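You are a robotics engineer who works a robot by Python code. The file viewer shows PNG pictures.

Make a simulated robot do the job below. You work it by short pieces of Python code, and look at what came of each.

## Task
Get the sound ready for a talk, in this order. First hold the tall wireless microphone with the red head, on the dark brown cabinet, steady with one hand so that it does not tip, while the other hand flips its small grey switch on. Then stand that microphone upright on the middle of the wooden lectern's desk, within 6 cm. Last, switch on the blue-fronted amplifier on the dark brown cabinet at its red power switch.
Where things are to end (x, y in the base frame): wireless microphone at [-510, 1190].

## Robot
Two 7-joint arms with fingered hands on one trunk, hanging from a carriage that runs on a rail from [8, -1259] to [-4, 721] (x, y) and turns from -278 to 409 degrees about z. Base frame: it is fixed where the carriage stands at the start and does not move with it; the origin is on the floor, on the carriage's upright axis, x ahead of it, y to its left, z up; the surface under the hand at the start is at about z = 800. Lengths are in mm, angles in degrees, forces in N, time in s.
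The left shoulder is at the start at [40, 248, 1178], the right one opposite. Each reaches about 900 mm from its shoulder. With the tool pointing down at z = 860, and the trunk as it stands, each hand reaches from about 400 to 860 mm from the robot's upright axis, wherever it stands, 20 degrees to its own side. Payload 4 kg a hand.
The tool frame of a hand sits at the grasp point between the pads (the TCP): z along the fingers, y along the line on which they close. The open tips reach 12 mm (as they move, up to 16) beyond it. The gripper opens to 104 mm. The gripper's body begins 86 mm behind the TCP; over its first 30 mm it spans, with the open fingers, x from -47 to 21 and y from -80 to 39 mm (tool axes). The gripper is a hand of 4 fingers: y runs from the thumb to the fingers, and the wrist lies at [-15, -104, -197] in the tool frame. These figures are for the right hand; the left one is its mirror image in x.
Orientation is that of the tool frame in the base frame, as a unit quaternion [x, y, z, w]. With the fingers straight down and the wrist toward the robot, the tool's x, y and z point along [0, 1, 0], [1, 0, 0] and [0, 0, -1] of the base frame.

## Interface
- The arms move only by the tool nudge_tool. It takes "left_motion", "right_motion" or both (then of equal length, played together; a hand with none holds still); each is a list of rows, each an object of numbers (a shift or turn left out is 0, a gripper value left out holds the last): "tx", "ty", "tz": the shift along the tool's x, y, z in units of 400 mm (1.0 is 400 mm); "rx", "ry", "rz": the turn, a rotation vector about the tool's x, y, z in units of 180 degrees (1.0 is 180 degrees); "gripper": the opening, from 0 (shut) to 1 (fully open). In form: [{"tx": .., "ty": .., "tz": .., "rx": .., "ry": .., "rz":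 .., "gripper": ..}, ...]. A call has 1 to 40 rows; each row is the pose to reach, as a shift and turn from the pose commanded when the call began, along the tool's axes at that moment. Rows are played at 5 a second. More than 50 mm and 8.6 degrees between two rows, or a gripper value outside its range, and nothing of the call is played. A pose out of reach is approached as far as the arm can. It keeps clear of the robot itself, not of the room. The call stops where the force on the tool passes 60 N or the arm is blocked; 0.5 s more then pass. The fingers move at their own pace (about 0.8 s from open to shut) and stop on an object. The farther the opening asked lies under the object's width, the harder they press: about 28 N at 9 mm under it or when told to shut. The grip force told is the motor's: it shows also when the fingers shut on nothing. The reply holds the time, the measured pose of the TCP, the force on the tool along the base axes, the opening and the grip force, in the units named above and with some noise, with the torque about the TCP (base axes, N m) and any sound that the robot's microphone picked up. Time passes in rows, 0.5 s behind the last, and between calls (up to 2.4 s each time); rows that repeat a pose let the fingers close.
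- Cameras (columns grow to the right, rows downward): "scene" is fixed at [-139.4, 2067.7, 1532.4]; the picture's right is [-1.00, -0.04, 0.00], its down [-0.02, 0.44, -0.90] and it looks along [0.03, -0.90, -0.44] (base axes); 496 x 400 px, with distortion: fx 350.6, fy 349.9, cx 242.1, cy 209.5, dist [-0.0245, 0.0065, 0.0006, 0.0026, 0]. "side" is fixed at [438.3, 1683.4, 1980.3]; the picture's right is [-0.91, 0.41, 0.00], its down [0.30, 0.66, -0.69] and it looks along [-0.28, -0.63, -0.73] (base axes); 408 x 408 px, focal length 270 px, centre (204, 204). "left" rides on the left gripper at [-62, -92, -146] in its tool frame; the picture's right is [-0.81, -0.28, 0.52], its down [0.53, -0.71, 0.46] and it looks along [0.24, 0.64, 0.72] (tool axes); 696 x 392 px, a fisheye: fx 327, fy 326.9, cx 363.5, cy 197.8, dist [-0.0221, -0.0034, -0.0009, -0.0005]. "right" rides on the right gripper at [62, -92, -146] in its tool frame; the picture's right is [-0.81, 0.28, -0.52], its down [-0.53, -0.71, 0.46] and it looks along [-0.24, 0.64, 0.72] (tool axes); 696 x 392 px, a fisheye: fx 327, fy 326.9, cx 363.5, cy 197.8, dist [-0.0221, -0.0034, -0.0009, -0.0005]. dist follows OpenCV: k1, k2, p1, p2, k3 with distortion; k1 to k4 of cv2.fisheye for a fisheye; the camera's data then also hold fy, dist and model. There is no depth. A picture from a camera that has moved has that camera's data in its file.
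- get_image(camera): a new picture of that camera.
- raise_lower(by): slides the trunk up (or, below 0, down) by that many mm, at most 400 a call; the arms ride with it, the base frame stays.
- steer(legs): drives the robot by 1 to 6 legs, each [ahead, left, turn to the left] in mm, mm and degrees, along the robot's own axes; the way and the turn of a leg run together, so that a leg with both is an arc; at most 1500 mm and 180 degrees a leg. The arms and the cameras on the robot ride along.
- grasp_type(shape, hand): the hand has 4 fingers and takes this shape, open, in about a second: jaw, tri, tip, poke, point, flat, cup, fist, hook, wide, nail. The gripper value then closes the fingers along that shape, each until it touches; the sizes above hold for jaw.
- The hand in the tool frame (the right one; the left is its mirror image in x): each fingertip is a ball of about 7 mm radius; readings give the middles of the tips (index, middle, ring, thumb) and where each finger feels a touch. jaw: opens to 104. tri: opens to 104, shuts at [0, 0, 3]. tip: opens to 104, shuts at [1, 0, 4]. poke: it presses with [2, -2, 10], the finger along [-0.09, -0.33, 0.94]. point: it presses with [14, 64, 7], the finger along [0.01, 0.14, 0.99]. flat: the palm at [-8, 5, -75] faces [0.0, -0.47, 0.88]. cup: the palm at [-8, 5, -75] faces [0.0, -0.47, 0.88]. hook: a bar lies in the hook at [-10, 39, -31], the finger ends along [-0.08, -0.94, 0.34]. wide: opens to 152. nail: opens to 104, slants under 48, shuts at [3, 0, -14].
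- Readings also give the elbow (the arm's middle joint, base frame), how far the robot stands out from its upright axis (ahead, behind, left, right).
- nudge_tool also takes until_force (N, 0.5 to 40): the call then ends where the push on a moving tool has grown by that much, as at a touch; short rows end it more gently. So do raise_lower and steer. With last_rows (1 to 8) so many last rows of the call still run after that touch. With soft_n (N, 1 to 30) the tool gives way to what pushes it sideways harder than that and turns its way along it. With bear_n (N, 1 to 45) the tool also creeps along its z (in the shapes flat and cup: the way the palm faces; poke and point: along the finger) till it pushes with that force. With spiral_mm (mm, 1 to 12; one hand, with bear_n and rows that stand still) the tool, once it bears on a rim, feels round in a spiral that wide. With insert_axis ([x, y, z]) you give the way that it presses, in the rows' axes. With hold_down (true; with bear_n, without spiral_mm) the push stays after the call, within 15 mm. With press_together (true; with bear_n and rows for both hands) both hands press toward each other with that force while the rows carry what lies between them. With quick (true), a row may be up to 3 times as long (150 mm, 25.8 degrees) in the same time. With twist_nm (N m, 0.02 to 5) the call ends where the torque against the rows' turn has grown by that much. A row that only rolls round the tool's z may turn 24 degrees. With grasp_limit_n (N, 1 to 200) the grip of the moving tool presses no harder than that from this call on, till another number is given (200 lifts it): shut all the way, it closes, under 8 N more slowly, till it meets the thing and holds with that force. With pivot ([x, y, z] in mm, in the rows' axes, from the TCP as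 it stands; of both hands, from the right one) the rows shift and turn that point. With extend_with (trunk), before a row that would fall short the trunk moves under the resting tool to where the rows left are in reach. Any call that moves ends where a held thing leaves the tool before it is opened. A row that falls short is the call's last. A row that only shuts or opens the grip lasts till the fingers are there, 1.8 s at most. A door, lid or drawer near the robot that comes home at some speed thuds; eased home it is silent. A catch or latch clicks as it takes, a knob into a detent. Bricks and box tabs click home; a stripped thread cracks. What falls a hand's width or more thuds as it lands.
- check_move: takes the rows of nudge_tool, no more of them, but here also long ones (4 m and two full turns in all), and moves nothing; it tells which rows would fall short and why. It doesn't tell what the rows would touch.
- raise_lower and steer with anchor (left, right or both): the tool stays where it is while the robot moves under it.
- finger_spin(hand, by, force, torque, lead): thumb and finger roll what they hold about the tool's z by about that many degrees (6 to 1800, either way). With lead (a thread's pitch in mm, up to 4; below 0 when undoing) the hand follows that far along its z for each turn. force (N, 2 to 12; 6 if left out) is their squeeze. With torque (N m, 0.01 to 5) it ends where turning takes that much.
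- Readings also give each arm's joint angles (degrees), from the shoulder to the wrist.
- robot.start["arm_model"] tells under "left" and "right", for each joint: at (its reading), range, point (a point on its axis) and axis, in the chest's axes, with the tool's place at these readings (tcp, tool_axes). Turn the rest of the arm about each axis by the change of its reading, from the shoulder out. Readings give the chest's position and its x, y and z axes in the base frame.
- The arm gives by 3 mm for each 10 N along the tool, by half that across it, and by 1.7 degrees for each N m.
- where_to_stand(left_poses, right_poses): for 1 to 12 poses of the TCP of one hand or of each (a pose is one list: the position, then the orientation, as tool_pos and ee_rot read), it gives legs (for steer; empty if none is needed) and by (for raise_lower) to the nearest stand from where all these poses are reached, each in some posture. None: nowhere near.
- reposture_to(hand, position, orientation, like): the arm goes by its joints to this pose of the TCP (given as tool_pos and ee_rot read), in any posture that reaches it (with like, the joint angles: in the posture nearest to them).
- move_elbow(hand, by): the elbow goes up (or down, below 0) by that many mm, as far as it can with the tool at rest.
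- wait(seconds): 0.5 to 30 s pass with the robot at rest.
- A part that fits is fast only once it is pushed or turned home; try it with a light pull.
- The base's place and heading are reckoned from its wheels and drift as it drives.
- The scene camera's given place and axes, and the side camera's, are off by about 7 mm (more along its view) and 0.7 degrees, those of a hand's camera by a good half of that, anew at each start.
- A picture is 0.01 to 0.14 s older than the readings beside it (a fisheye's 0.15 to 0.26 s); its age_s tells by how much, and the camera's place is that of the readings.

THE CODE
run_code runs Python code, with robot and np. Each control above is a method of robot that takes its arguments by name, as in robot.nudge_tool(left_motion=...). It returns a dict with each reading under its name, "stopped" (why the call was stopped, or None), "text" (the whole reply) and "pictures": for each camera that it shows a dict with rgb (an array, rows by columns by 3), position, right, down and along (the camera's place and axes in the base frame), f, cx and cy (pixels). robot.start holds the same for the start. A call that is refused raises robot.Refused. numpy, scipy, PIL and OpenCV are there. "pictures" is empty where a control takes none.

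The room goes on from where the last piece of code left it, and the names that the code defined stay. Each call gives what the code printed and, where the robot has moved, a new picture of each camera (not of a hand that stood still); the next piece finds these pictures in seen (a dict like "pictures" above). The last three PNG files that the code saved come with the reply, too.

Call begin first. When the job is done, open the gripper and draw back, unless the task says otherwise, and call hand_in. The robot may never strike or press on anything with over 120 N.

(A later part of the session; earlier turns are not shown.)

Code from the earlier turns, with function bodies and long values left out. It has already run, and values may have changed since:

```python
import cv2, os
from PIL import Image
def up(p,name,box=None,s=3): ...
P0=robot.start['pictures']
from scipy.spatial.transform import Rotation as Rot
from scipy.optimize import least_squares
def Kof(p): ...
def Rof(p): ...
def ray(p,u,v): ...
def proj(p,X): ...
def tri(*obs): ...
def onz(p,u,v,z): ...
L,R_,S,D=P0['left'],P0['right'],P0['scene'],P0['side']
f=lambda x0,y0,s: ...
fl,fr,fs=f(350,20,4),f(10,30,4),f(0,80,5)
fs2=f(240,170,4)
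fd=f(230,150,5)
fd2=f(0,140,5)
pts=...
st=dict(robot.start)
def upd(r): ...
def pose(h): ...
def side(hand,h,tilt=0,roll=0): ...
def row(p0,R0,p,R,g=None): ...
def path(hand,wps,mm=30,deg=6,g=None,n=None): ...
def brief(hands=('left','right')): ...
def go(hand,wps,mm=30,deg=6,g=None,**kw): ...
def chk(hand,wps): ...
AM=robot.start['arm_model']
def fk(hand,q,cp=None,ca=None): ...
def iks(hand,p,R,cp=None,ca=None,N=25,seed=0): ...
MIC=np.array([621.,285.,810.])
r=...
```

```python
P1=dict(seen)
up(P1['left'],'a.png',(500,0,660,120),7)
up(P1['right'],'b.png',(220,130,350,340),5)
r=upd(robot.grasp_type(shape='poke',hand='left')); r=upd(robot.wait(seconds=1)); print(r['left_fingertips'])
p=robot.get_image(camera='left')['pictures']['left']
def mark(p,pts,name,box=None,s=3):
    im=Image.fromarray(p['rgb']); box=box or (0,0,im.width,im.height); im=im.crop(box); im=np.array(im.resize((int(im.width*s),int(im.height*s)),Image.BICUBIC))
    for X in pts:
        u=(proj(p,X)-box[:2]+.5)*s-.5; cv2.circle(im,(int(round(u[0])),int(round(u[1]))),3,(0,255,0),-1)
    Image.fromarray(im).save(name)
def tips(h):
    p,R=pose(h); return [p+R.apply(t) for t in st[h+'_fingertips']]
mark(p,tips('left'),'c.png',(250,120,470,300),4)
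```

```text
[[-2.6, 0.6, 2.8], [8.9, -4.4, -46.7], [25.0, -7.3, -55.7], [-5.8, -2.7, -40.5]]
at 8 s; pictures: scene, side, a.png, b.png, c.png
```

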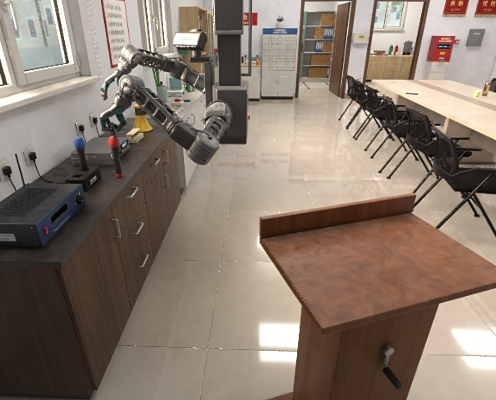

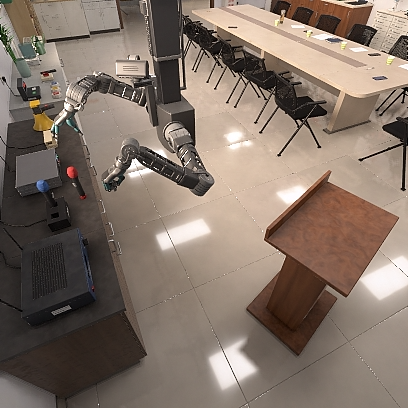

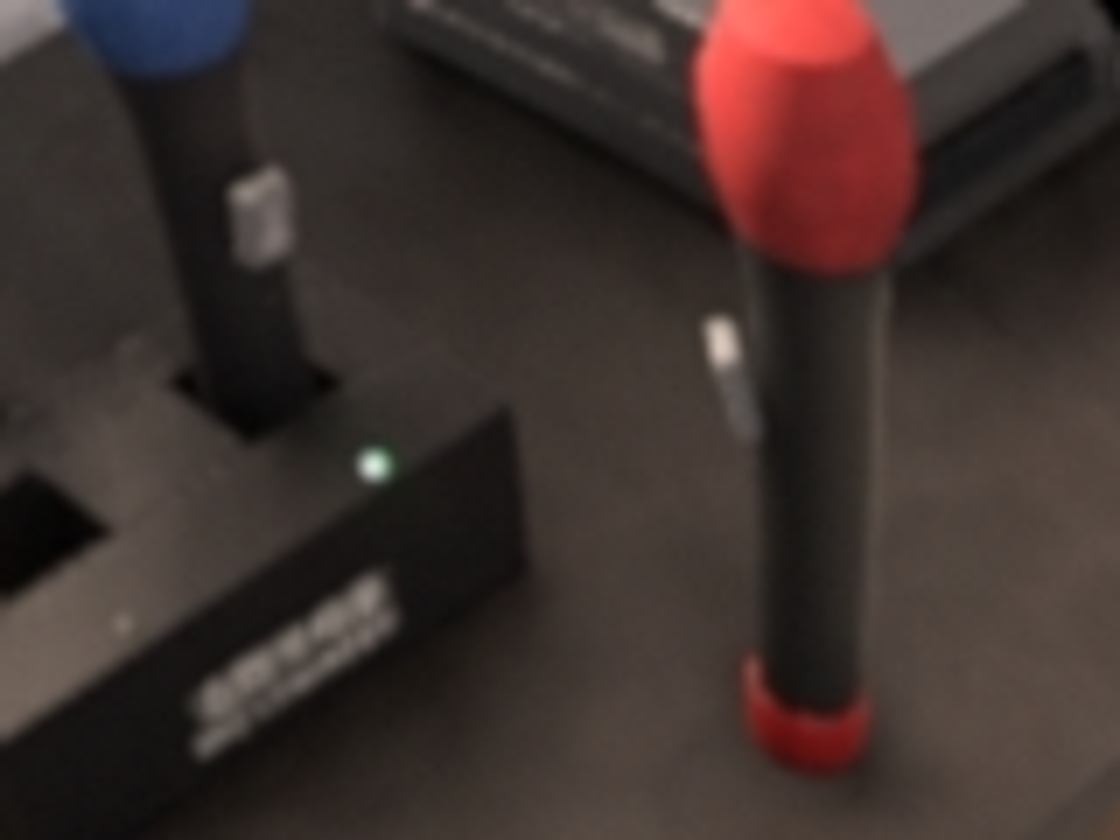

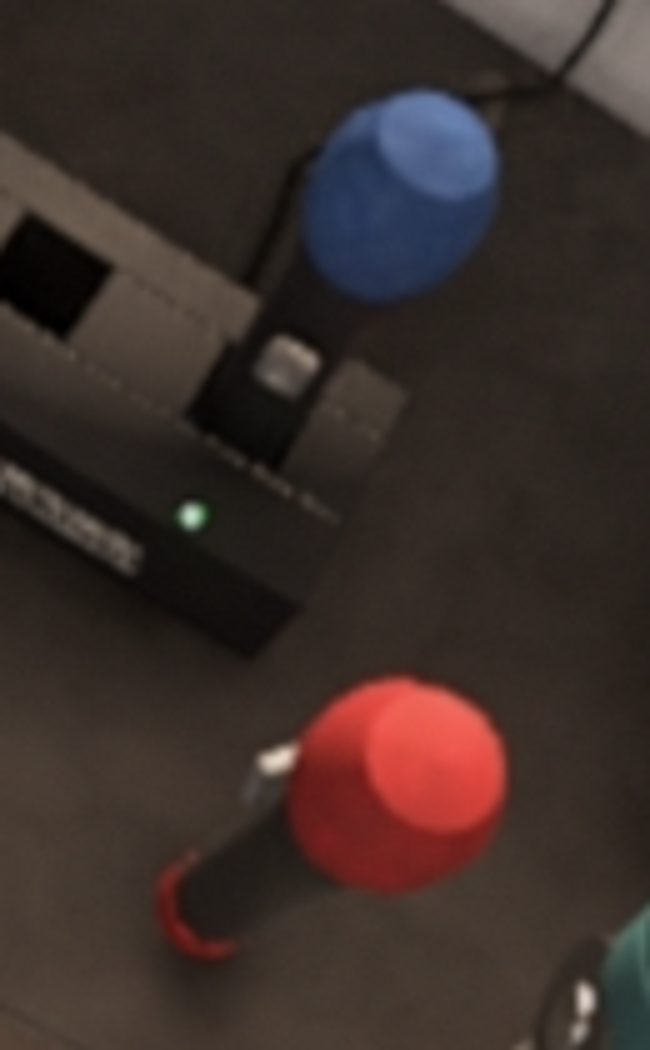

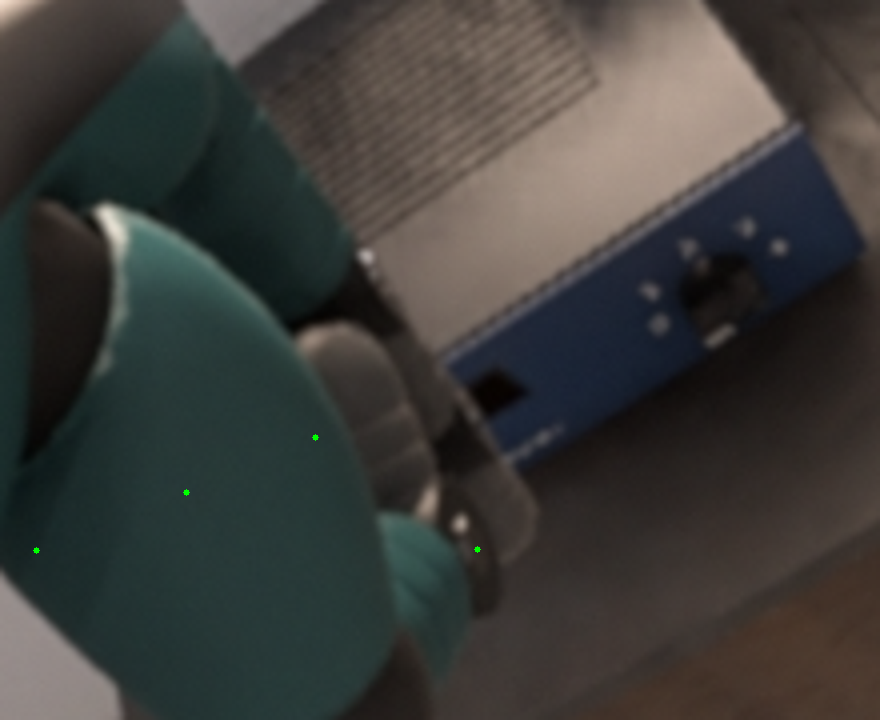

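```python
fa=f(500,0,7); fb=f(220,130,5)
print('top',tri((L,*fl(575,230)),(R_,*fr(507,570)),(P1['right'],*fb(436,757)),(P1['left'],*fa(790,22))))
print('base',tri((L,*fl(684,598)),(R_,*fr(541,835)),(P1['right'],*fb(210,903)),(P1['left'],*fa(808,675))))
print('swtop',tri((L,*fl(570,415)),(P1['right'],*fb(281,756)),(P1['left'],*fa(720,340))))
print('led',tri((L,*fl(400,461)),(R_,*fr(546,512)),(P1['right'],*fb(191,515)),(P1['left'],*fa(373,466))))
G=np.array([621.,285.,910.]); RG=side('right',30,20)
zg=RG.apply([0,0,1])
chk('right',[([470,180,1150],RG),(G-120*zg,RG),(G,RG),(G,side('right',55,20)),(G,side('right',80,20))])
for h in (30,55,80):
    for q in iks('right',G,side('right',h,20),N=10): print(h,q,fk('right',q)[2][[3,5]].round().tolist())
```

```text
top (array([ 624.5,  286.9, 1032.5]), [array([-0.6,  2. ]), array([ 0.7, -2.7]), array([1.4, 0.6]), array([2.5, 0.6])])
base (array([621.6, 286.7, 828.8]), [array([0.1, 0.5]), array([-0.1, -4.1]), array([2.5, 0.2]), array([3. , 2.9])])
swtop (array([639.3, 307. , 947.2]), [array([-1.8,  1.4]), array([ 1.7, -0.5]), array([1.8, 0.1])])
led (array([723. , 359.6, 881.4]), [array([-1. ,  2.2]), array([ 0.5, -2.5]), array([1.9, 0.2]), array([2.4, 0.8])])
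right hand would fall short: row 4, 5 (row 4: joint 3, 5 at its end (1 is at the shoulder); short by 1.0 mm and 10.0 degrees; another posture of the arm reaches the last pose; with extend_with the robot looks for a place from which the rows are in reach)
right fingertips at the last pose, as now bent (base frame): [[680.0, 279.0, 916.0], [680.0, 274.0, 899.0], [678.0, 265.0, 885.0], [564.0, 296.0, 911.0]]
30 [  96.5    0.9 -131.7   93.5 -158.1   84.3   29.4] [[364.0, 17.0, 1195.0], [404.0, 280.0, 963.0]]
30 [ 36.2  10.1 -64.   93.5 -34.1 -77.9 153. ] [[241.0, -31.0, 924.0], [404.0, 280.0, 963.0]]
30 [ 20.7  -0.7 -46.2  93.5 132.2  66.4 -40.8] [[173.0, 25.0, 883.0], [404.0, 280.0, 963.0]]
30 [  89.9    6.1 -123.9   93.5   14.5  -86.8 -158. ] [[364.0, -10.0, 1160.0], [404.0, 280.0, 963.0]]
30 [ 20.8  -0.7 -46.3  93.5 -47.7 -66.4 139.3] [[174.0, 25.0, 883.0], [404.0, 280.0, 963.0]]
55 [ 30.2  19.9 -53.6 100.  -19.  -47.4 134.5] [[212.0, -88.0, 916.0], [426.0, 189.0, 963.0]]
55 [ 31.2  20.5 -54.8 100.  161.   47.7 -44.2] [[216.0, -91.0, 920.0], [426.0, 189.0, 963.0]]
55 [  93.9   18.3 -129.   100.    -5.2  -60.9 -157.5] [[355.0, -80.0, 1180.0], [426.0, 189.0, 963.0]]
55 [ 17.9   8.  -37.6 100.  -18.5 -42.3 113.4] [[161.0, -28.0, 877.0], [426.0, 189.0, 963.0]]
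80 [  26.9   18.9  -38.3   93.4 -142.8   29.  -108.3] [[202.0, -88.0, 910.0], [485.0, 116.0, 963.0]]
80 [ 33.9  25.7 -49.2  93.4  31.6 -24.   87.9] [[224.0, -121.0, 938.0], [485.0, 116.0, 963.0]]
80 [  90.6   28.5 -125.    93.3  -36.9  -28.5 -146.7] [[336.0, -134.0, 1164.0], [485.0, 116.0, 963.0]]
80 [ 23.4  14.2 -32.2  93.4  38.9 -32.3  63.4] [[189.0, -64.0, 896.0], [485.0, 116.0, 963.0]]
at 8 s; pictures: scene, side
```

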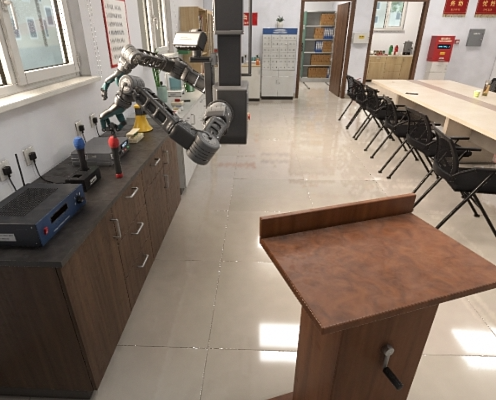

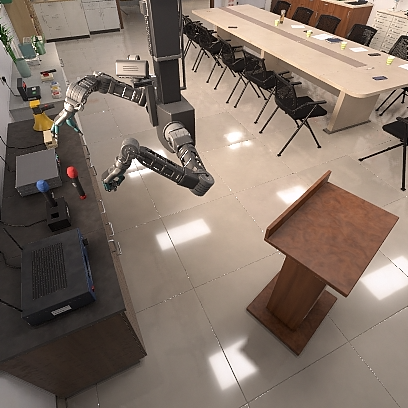

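```python
upd(robot.raise_lower(by=150))
go('right',[([450,130,1350],None)])
brief()
ps=np.array([500.,170.,1230.])
sol=iks('right',ps,RG,N=14)
for q in sol: print(q,fk('right',q)[2][[3,5]].round().tolist())
```

```text
t 12.6 stopped None base [-0.8, 248.3, -0.1] chest [-1.0, 247.7, 1327.5]
  left [433.2, 712.7, 1303.0] [0.707, 0.707, 0.001, 0.0] F [0.2, 0.4, 0.3] T [0.02, 0.03, 0.0] w 0.0 g 0.1 
    q [-3.3, 80.2, 39.0, 116.3, 82.6, -91.7, 19.9] elb [59.6, 819.2, 1289.5]
  right [449.4, 128.9, 1348.2] [0.706, 0.708, 0.001, 0.0] F [0.5, -0.2, 0.7] T [0.01, 0.0, 0.02] w 103.9 g 0.1 
    q [121.4, 46.2, -85.7, 119.7, -93.2, 92.0, -106.7] elb [247.9, -213.4, 1455.5]
[ -66.   147.    60.9  138.5 -155.1   99.3   17. ] [[307.0, -155.0, 1430.0], [283.0, 165.0, 1283.0]]
[ 29.5  22.9 -48.4 138.5 -25.5 -99.  128. ] [[209.0, -106.0, 1070.0], [283.0, 165.0, 1283.0]]
[  9.    0.1 -35.3 138.5 140.1  83.4 -75.9] [[115.0, 17.0, 1011.0], [283.0, 165.0, 1283.0]]
[ 11.1   3.  -36.4 138.5 -38.5 -85.5 106.7] [[126.0, 1.0, 1013.0], [283.0, 165.0, 1283.0]]
[ 127.6   24.8 -129.9  138.5   32.6  -92.8 -151. ] [[292.0, -115.0, 1498.0], [283.0, 165.0, 1283.0]]
[ 112.3   33.7 -117.8  138.5 -156.1  100.    15.7] [[308.0, -158.0, 1423.0], [283.0, 165.0, 1283.0]]
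at 13 s; pictures: scene, right, left, side
```

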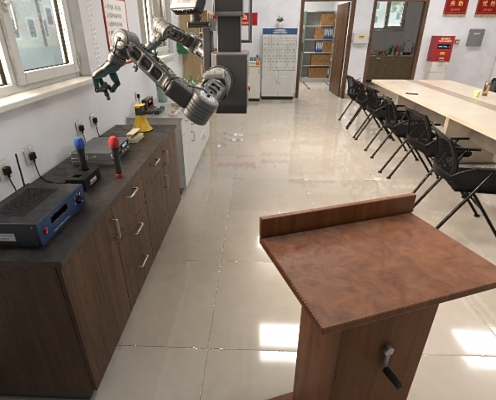

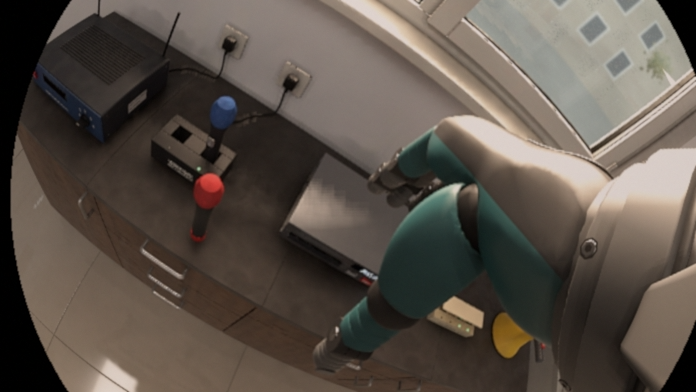

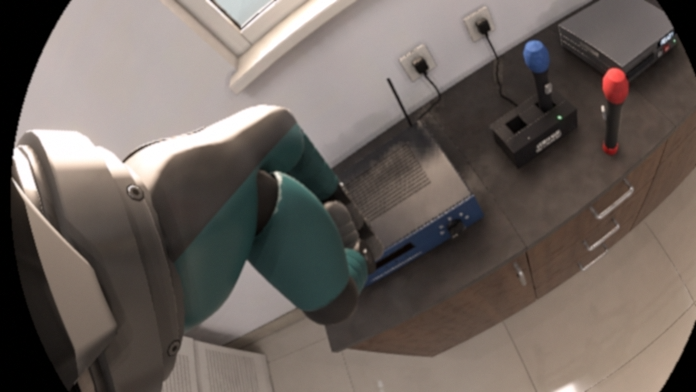

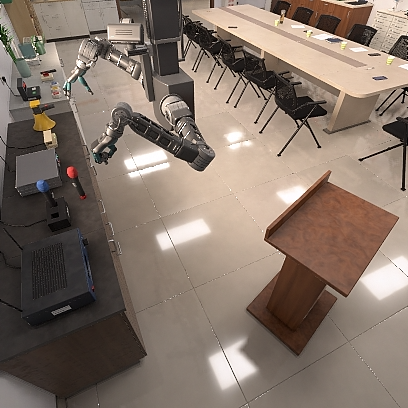

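```python
P2=dict(seen)
ps=np.array([530.,130.,1220.]); RS=side('right',38,20)
r=upd(robot.reposture_to(hand='right',position=ps.tolist(),orientation=RS.as_quat().tolist(),like=[28,18,-50,128,-25,-80,125]))
brief()
```

```text
t 18.7 stopped None base [-0.8, 248.2, -0.1] chest [-2.0, 247.0, 1327.1]
  left [433.1, 712.5, 1303.0] [0.707, 0.707, 0.001, 0.0] F [-0.4, 1.2, -0.1] T [0.01, -0.03, 0.0] w 0.0 g 0.1 
    q [-3.1, 80.3, 38.9, 116.2, 82.7, -91.8, 19.9] elb [59.6, 819.2, 1289.5]
  right [531.0, 129.7, 1220.8] [0.775, 0.265, 0.542, -0.188] F [-0.8, 0.0, 0.2] T [-0.03, -0.01, 0.03] w 103.9 g 0.0 
    q [62.4, 53.9, -73.6, 138.5, 1.5, -84.4, 158.3] elb [234.5, -248.5, 1237.0]
at 19 s; pictures: scene, right, side
```

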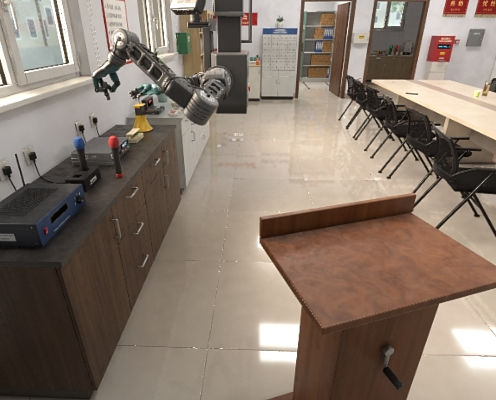

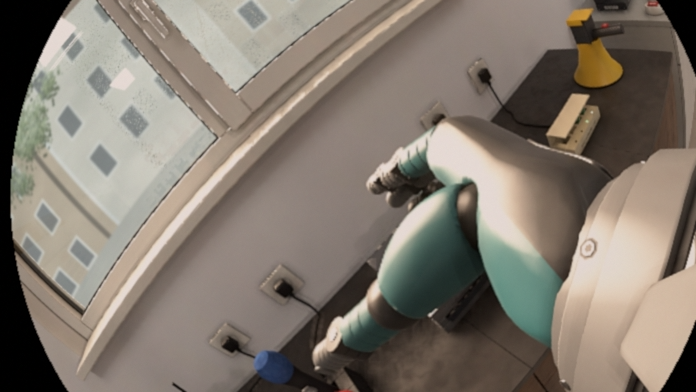

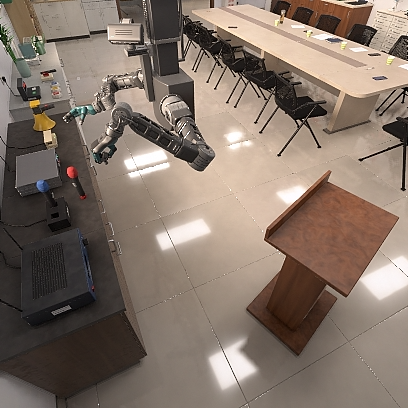

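```python
r=upd(robot.move_elbow(hand='right',by=-130)); brief(['right'])
RP=side('left',-71,10)
for q in iks('left',np.array([622,330,950.]),RP,cp=(-1,247,1177),N=14): print('poke',q,fk('left',q,(-1,247,1177))[2][[3,5]].round().tolist())
for q in iks('left',np.array([560,480,1220.]),side('left',-60,15),N=14): print('stage',q,fk('left',q)[2][[3,5]].round().tolist())
```

```text
t 20.3 stopped None base [-0.8, 248.2, -0.1] chest [-1.6, 246.4, 1327.8]
  right [531.1, 129.6, 1221.1] [0.775, 0.267, 0.542, -0.188] F [-1.0, -0.1, -0.6] T [-0.01, 0.01, -0.02] w 103.9 g 0.0 
    q [29.3, 39.0, -41.5, 138.5, -8.0, -82.8, 133.0] elb [188.9, -191.8, 1108.3]
poke [  15.    25.1  -22.1  103.1 -133.7   25.3 -112. ] [[144.0, 622.0, 896.0], [459.0, 482.0, 969.0]]
poke [ 18.5  31.6 -29.  103.1  40.7 -20.7  80.4] [[155.0, 652.0, 916.0], [459.0, 482.0, 969.0]]
poke [ 69.3  52.3 -96.9 103.2 135.6  23.4  25. ] [[246.0, 733.0, 1095.0], [459.0, 482.0, 969.0]]
poke [  80.7   50.6 -111.1  103.1  -48.2  -28.4 -144.2] [[262.0, 728.0, 1129.0], [459.0, 482.0, 969.0]]
poke [ 11.4  14.4 -12.8 103.1  49.7 -33.2  53.7] [[131.0, 569.0, 873.0], [459.0, 482.0, 969.0]]
stage [   3.6   41.4    2.6  127.3 -135.    43.9  -94.3] [[84.0, 710.0, 1088.0], [372.0, 596.0, 1257.0]]
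stage [  5.9  65.3  -9.3 127.2  34.6 -29.2 114.7] [[83.0, 787.0, 1191.0], [372.0, 596.0, 1256.0]]
stage [-28.2 121.9   4.7 127.3 141.8  32.   47.2] [[147.0, 769.0, 1466.0], [372.0, 596.0, 1257.0]]
stage [  4.4  32.8   5.7 127.3  45.6 -49.7  77.9] [[90.0, 673.0, 1060.0], [372.0, 596.0, 1257.0]]
stage [  8.6   9.9  13.9 127.3  42.9 -64.9  59.5] [[116.0, 558.0, 1017.0], [372.0, 596.0, 1256.0]]
at 20 s; pictures: scene, side
```

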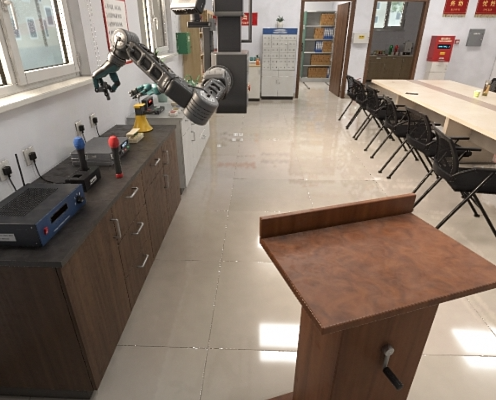

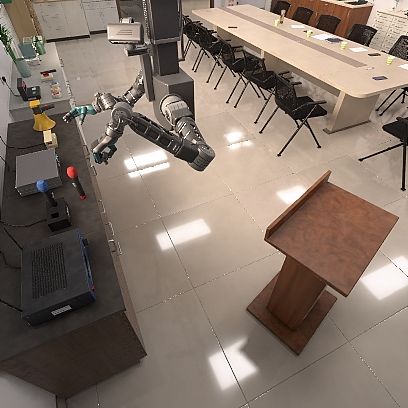

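```python
RL=side('left',-65,20)
chk('left',[([560,530,1220],RL)])
go('left',[([560,530,1220],RL)])
upd(robot.raise_lower(by=-150)); brief()
zg=RG.apply([0,0,1]); G=np.array([623.,286.5,910.])
chk('right',[(G-130*zg+[0,0,50],RG),(G-130*zg,RG),(G,RG),(G,side('right',55,20)),(G,side('right',80,20))])
```

```text
every row is in reach
left fingertips at the last pose, as now bent (base frame): [[561.0, 526.0, 1222.0], [536.0, 570.0, 1228.0], [528.0, 582.0, 1216.0], [542.0, 561.0, 1241.0]]
t 25.8 stopped None base [-0.8, 248.2, -0.1] chest [-2.6, 247.5, 1177.2]
  left [558.8, 530.2, 1071.2] [0.437, 0.692, -0.31, 0.483] F [0.9, 0.0, 0.4] T [0.0, 0.0, -0.02] w 0.0 g 0.1 
    q [1.0, 55.6, 7.1, 121.3, 66.5, -39.5, 74.2] elb [72.3, 765.0, 998.4]
  right [530.1, 130.9, 1069.0] [0.774, 0.266, 0.542, -0.189] F [-0.1, -0.3, -0.7] T [0.0, -0.01, -0.01] w 103.9 g 0.0 
    q [29.1, 38.8, -41.3, 138.5, -8.2, -82.7, 132.9] elb [188.6, -188.2, 959.2]
every row is in reach
right fingertips at the last pose, as now bent (base frame): [[681.0, 279.0, 915.0], [682.0, 274.0, 899.0], [680.0, 265.0, 884.0], [566.0, 297.0, 910.0]]
at 26 s; pictures: scene, right, left, side
```

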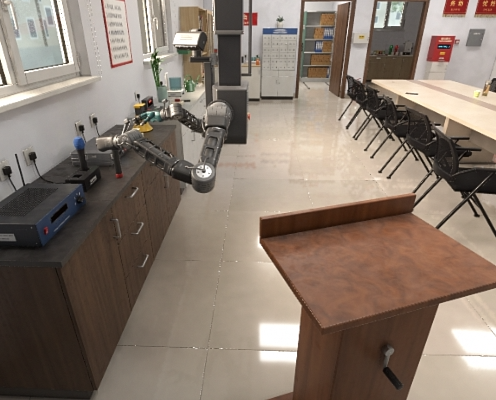

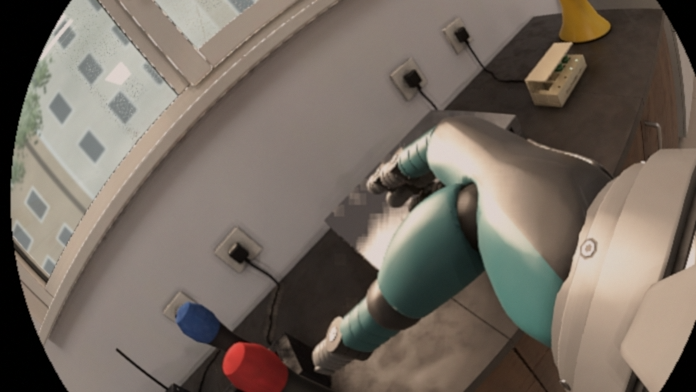

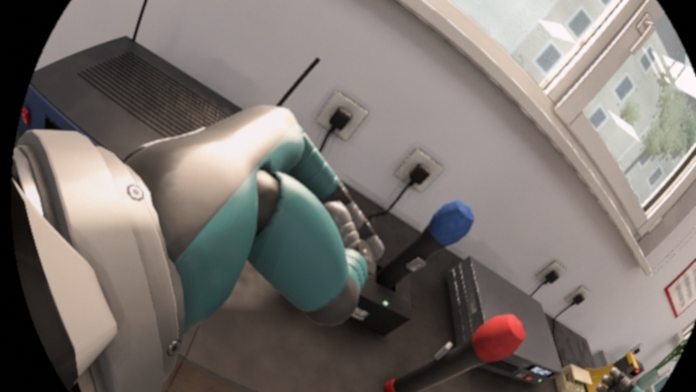

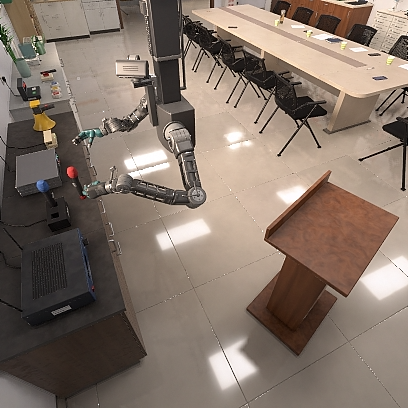

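```python
P3=dict(seen)
go('right',[(G-130*zg+[0,0,50],RG),(G-130*zg,RG)])
go('left',[([560,520,990],side('left',-75,15))])
brief()
```

```text
t 28.6 stopped None base [-0.8, 248.2, -0.1] chest [-1.0, 246.2, 1177.4]
  left [560.5, 521.3, 990.8] [0.484, 0.63, -0.368, 0.484] F [0.8, -0.9, -0.5] T [-0.04, 0.02, -0.01] w 0.0 g 0.2 
    q [-0.6, 48.7, 1.9, 109.6, 93.6, -34.1, 37.8] elb [66.8, 742.0, 962.7]
  right [515.8, 225.8, 956.9] [0.791, 0.212, 0.554, -0.149] F [-0.3, 0.2, -0.5] T [0.03, 0.0, 0.01] w 103.9 g 0.1 
    q [26.1, 22.1, -62.5, 122.2, -36.8, -89.1, 145.3] elb [188.0, -98.3, 905.7]
at 29 s; pictures: scene, right, left, side
```

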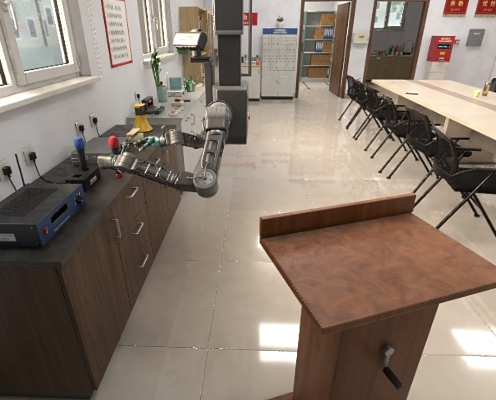

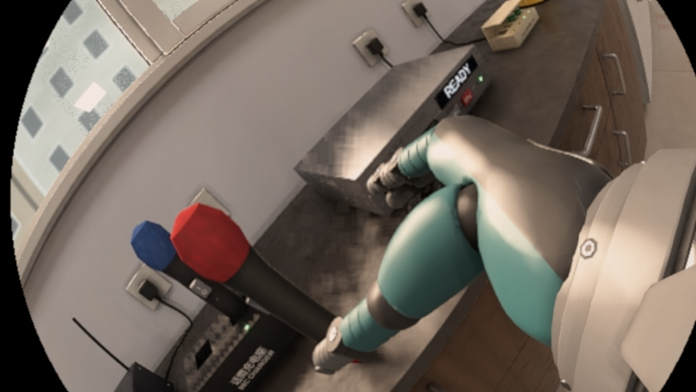

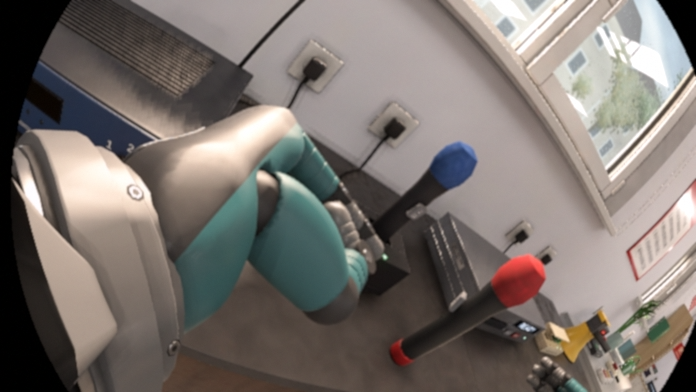

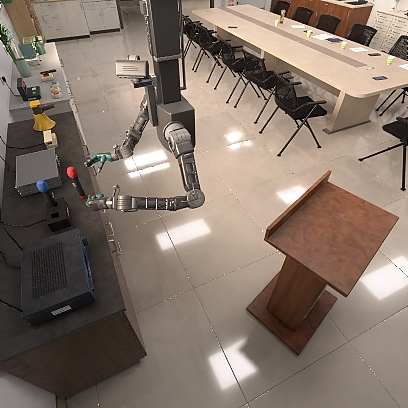

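```python
P4=dict(seen)
def blob(p,X,kind,rad):
    c=proj(p,X); im=p['rgb'].astype(float); r,g,b=im[...,0],im[...,1],im[...,2]
    if kind=='red': m=(r>1.7*g+5)&(r>1.6*b+5)&(r>55)
    elif kind=='blue': m=(b>1.35*r+5)&(b>50)
    else: m=(g>r+8)&(g>130)
    yy,xx=np.mgrid[:m.shape[0],:m.shape[1]]
    rp=rad*327/np.linalg.norm(X-p['position'])+8
    m&=np.hypot(xx-c[0],yy-c[1])<rp
    n,lab,stt,cen=cv2.connectedComponentsWithStats(m.astype(np.uint8))
    if n<2: return None
    i=1+np.argmax(stt[1:,4]); x,y,w,h,a=stt[i]
    if x==0 or y==0 or y+h>=m.shape[0] or x+w>=m.shape[1]: return None
    return cen[i],a
F={'red':(np.array([623,286,1002.]),45),'blue':(np.array([764,357,1022.]),45),'led':(np.array([722,358,883.]),6)}
obs=[]
for i,P in enumerate([P0,P1,P2,P3,P4]):
    for h in ('left','right'):
        for k,(X,rad) in F.items():
            b=blob(P[h],X,k,rad)
            if b is not None:
                print(i,h,k,b[0],b[1],b[0]-proj(P[h],X)); obs.append((i,h,k,b[0]))
up(P4['left'],'a.png',(370,220,570,390),5); up(P4['right'],'b.png',(120,180,400,390),4)
```

```text
0 left red [498.2  91.6] 1738 [-1.7 -4.9]
0 left blue [402.5  63.2] 1046 [-3.2 -3.2]
0 left led [449.8 134.6] 12 [ 0.4 -1.8]
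0 right red [137.4 183.1] 1510 [-0.8 -0.4]
0 right blue [168.7  82.4] 1006 [ 1.8 -2.3]
0 right led [146.1 157.9] 8 [-0.8  2.4]
1 left led [553.3  65.9] 9 [-2.7 -0.3]
1 right red [299.1 286.3] 1576 [-0.3 -2.4]
1 right blue [299.6 168.5] 1234 [-0.7 -6.1]
1 right led [257.8 232.5] 13 [-2.6 -0.8]
2 left red [614.9  85. ] 849 [-4.  -4.4]
2 left blue [535.9  55.8] 684 [-7.8 -3.8]
2 left led [559. 117.] 9 [-4.4 -1.4]
2 right red [208.3 190.1] 908 [-1.6  1.3]
2 right blue [222.9 111.5] 646 [-0.4 -0.8]
2 right led [198.1 168.1] 8 [-2.6  2.7]
3 left red [497.8 337.7] 1902 [-3.2 -6.7]
3 left blue [451.  222.5] 1359 [-8.2 -9.7]
3 left led [385.2 302.8] 19 [-7.5 -4.8]
3 right blue [196.9 322.2] 1162 [ 1.2 -0.3]
4 left red [518.2 279.9] 2003 [-3.6 -7.7]
4 left blue [453.4 164.5] 1479 [-10.1  -9.7]
4 left led [384.4 256.6] 17 [-9.3 -4.4]
4 right red [209.  242.3] 4341 [-0.2  1.5]
4 right blue [152.5 245.2] 1445 [0.7 2.5]
4 right led [246.6 327.1] 18 [4.7 4. ]
at 29 s; pictures: a.png, b.png
```

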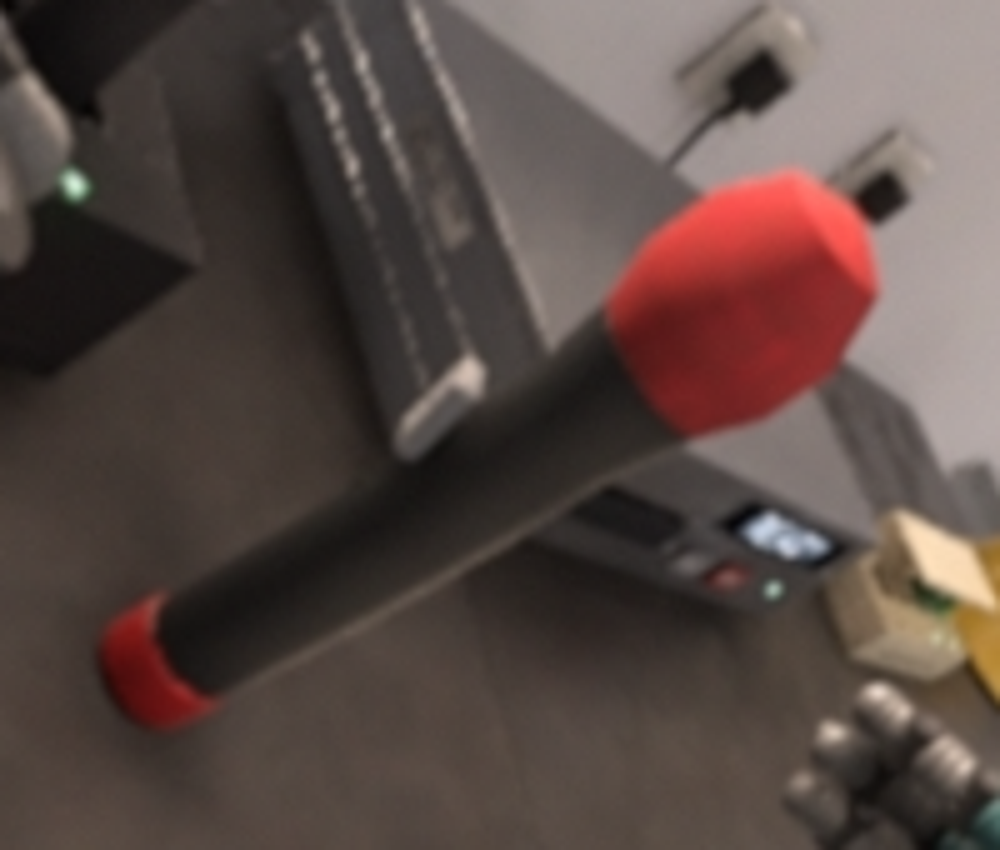

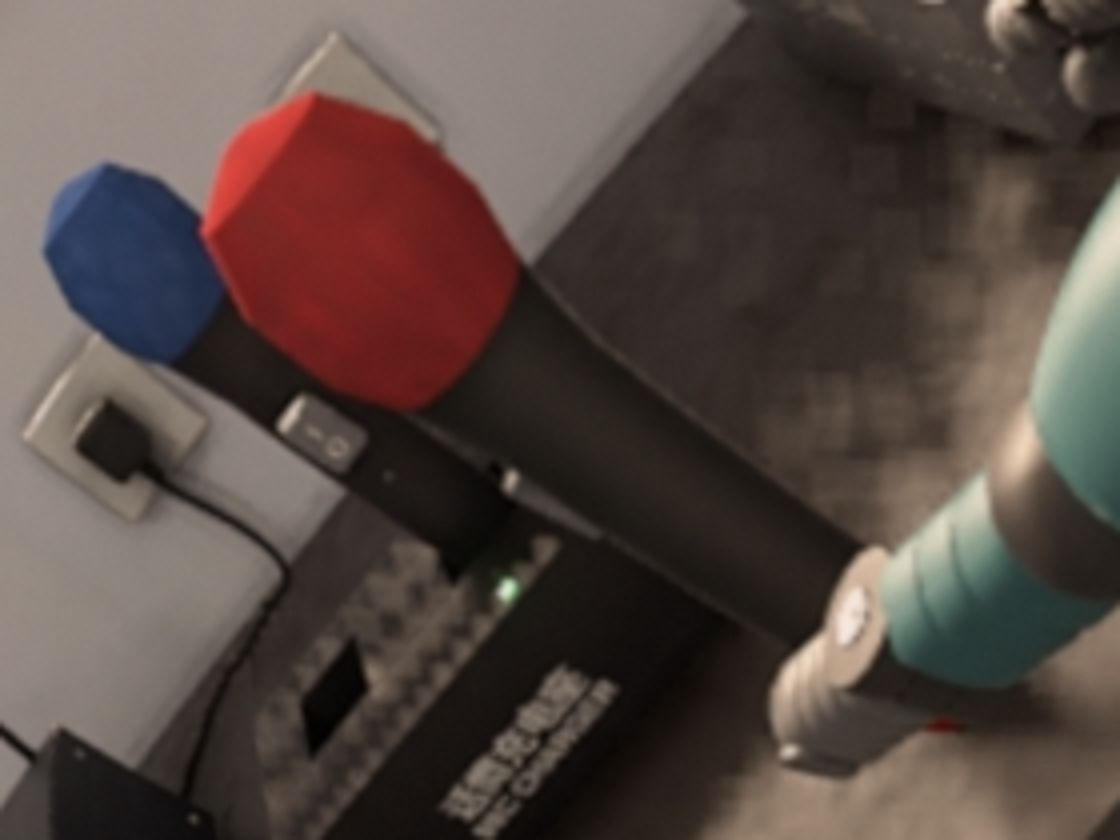

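```python
PS=[P0,P1,P2,P3,P4]
def corr(p,c,off=np.zeros(3)):
    q=dict(p); Rm=Rof(p); Rn=Rot.from_rotvec(np.radians(c[:3])).as_matrix()@Rm
    q['right'],q['down'],q['along']=Rn; q['position']=p['position']+Rm.T@c[3:6]+off
    return q
keys=list(F)
def res(x):
    cal={'left':x[0:6],'right':x[6:12]}; off=np.array([x[12],x[13],0]); Xs=x[14:].reshape(-1,3); e=[]
    for i,h,k,uv in obs:
        q=corr(PS[i][h],cal[h],off if i==0 else np.zeros(3)); e+=list((proj(q,Xs[keys.index(k)])-uv)/0.8)
    e+=list(x[0:3]/.35)+list(x[3:6]/3)+list(x[6:9]/.35)+list(x[9:12]/3)+list(x[12:14]/3)
    return np.array(e)
x0=np.concatenate([np.zeros(14)]+[F[k][0] for k in keys])
s=least_squares(res,x0,loss='soft_l1'); np.set_printoptions(precision=2)
print(s.x[:14]); print(s.x[14:].reshape(-1,3)); print(np.round(s.fun[:2*len(obs)].reshape(-1,2)*.8,1).tolist())
cov=np.linalg.inv(s.jac.T@s.jac); print(np.sqrt(np.diag(cov)))
CAL={'left':s.x[0:6],'right':s.x[6:12]}; np.set_printoptions(precision=1)
C=lambda P,h:corr(P[h],CAL[h])
H=s.x[14:17]
def circ(c,r,n=24): return [np.array(c)+[r*np.cos(a),r*np.sin(a),0] for a in np.linspace(0,2*np.pi,n,endpoint=False)]
pts=circ([H[0],H[1],810],17)+circ([H[0],H[1],910],15)+circ([H[0],H[1],1000],25)+[[H[0],H[1],1035]]
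mark(C(P4,'left'),pts,'a.png',(370,220,570,390),5); mark(C(P4,'right'),pts+tips('right'),'b.png',(140,150,420,390),4); mark(C(P2,'left'),pts,'c.png',(560,50,660,170),7)
```

```text
[ 0.21 -0.17 -0.08 -0.16  4.74  0.2  -0.23 -0.51 -0.37 -1.76  1.95  2.48
  1.44  0.93]
[[ 628.26  286.29  998.99]
 [ 780.39  360.06 1014.74]
 [ 730.67  359.36  869.34]]
[[-0.2, -0.1], [-0.6, -0.6], [-0.9, 0.1], [-0.0, 0.6], [0.1, 0.3], [0.1, 0.2], [-1.1, 0.3], [-0.5, 0.2], [-0.6, 0.2], [-0.0, 0.5], [0.6, 0.3], [0.8, 0.1], [0.8, -0.0], [0.2, -1.7], [0.1, -1.5], [0.7, -1.1], [0.3, -0.5], [0.5, -0.3], [0.5, 0.0], [-0.3, -0.4], [-0.5, 0.3], [-0.2, 0.3], [0.1, 0.2], [-0.0, -0.3], [0.5, 0.7], [0.1, 0.3]]
[0.27 0.22 0.17 1.77 2.42 1.82 0.22 0.29 0.23 2.1  1.87 2.09 1.07 1.24
 2.37 1.32 1.53 3.2  1.15 1.35 3.27 1.27 2.1 ]
at 29 s; pictures: a.png, b.png, c.png
```

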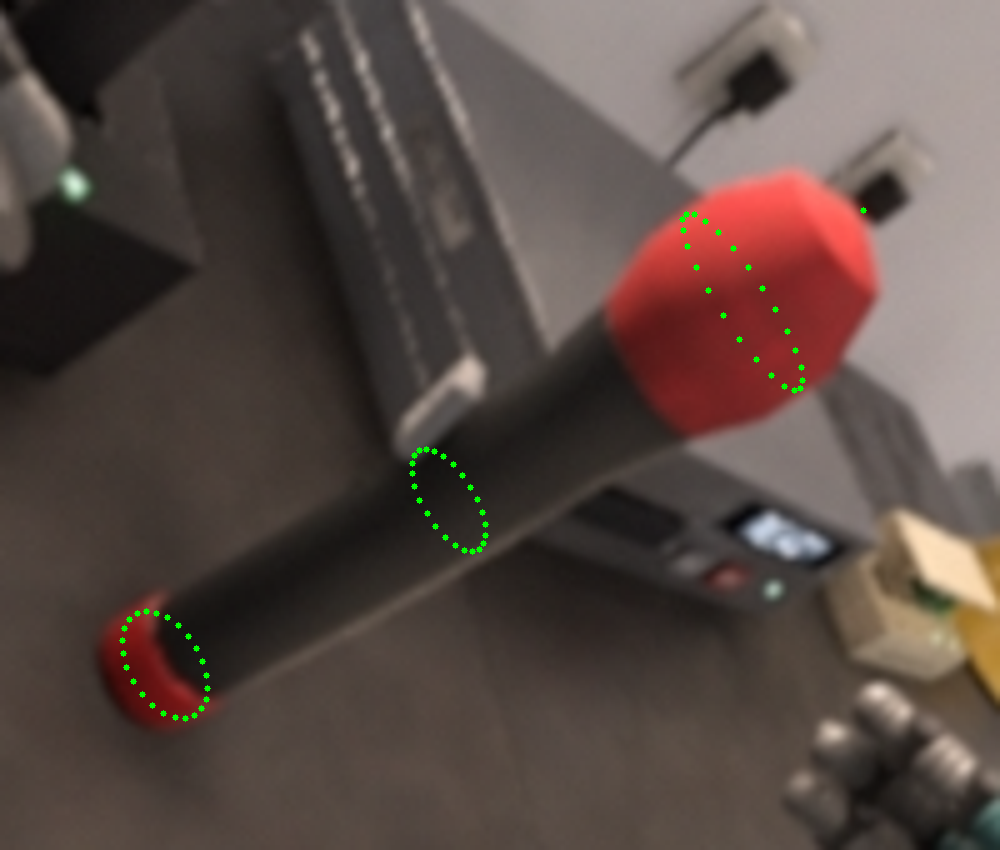

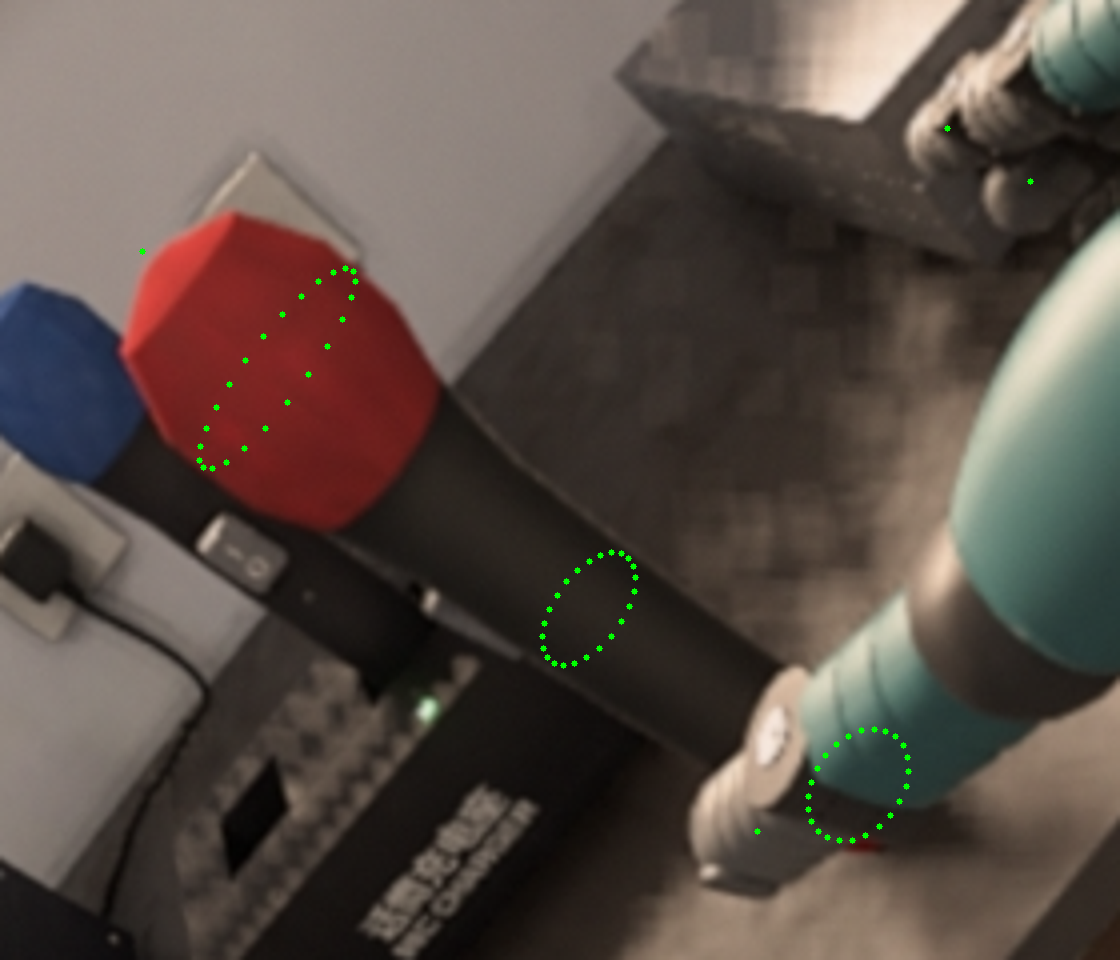

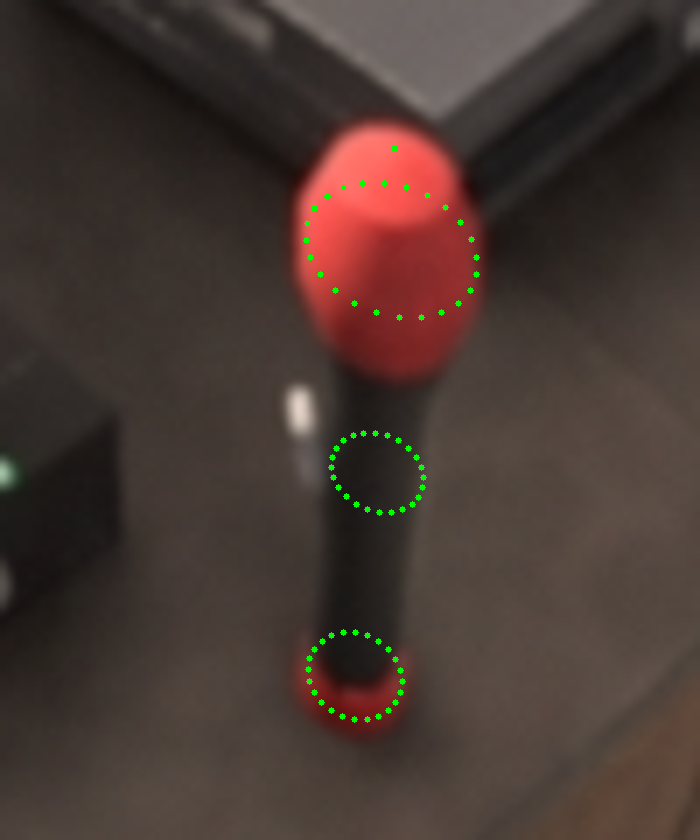

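```python
G=np.array([628.3,286.3,886.])+2*np.array([np.cos(np.radians(30)),np.sin(np.radians(30)),0])
go('right',[(G-100*zg,RG),(G-40*zg,RG)],mm=20)
go('right',[(G,RG)],mm=10,until_force=3)
go('right',[(None,None)],g=0.7); brief()
Pa={h:robot.get_image(camera=h)['pictures'][h] for h in ('left','right')}
pts=circ([H[0],H[1],800],19)+circ([H[0],H[1],886],17)+circ([H[0],H[1],1000],27)
mark(C(Pa,'left'),pts+tips('right'),'a.png',(370,220,570,390),5); mark(C(Pa,'right'),pts+tips('right'),'b.png',(60,0,500,390),2.5)
print(st['right_fingertips'])
```

```text
t 34.0 stopped None base [-0.8, 248.2, -0.1] chest [-1.0, 246.2, 1177.8]
  left [560.6, 521.4, 991.0] [0.484, 0.63, -0.367, 0.484] F [0.0, -1.2, -0.1] T [-0.01, 0.02, 0.03] w 0.0 g 0.1 
    q [-0.6, 48.8, 1.8, 109.6, 93.5, -34.1, 38.0] elb [67.4, 742.1, 966.0]
  right [631.0, 288.4, 886.1] [0.791, 0.212, 0.554, -0.149] F [-0.2, -0.2, -0.6] T [0.03, 0.0, 0.01] w 70.5 g 0.1 
    q [34.1, 7.8, -62.3, 88.3, -37.4, -73.7, 154.3] elb [234.1, -18.5, 918.3]
[[5.9, 42.6, 4.1], [-11.6, 42.4, 3.8], [-26.5, 43.0, 0.5], [0.3, -43.3, 3.0]]
at 34 s; pictures: scene, right, side, a.png, b.png
```

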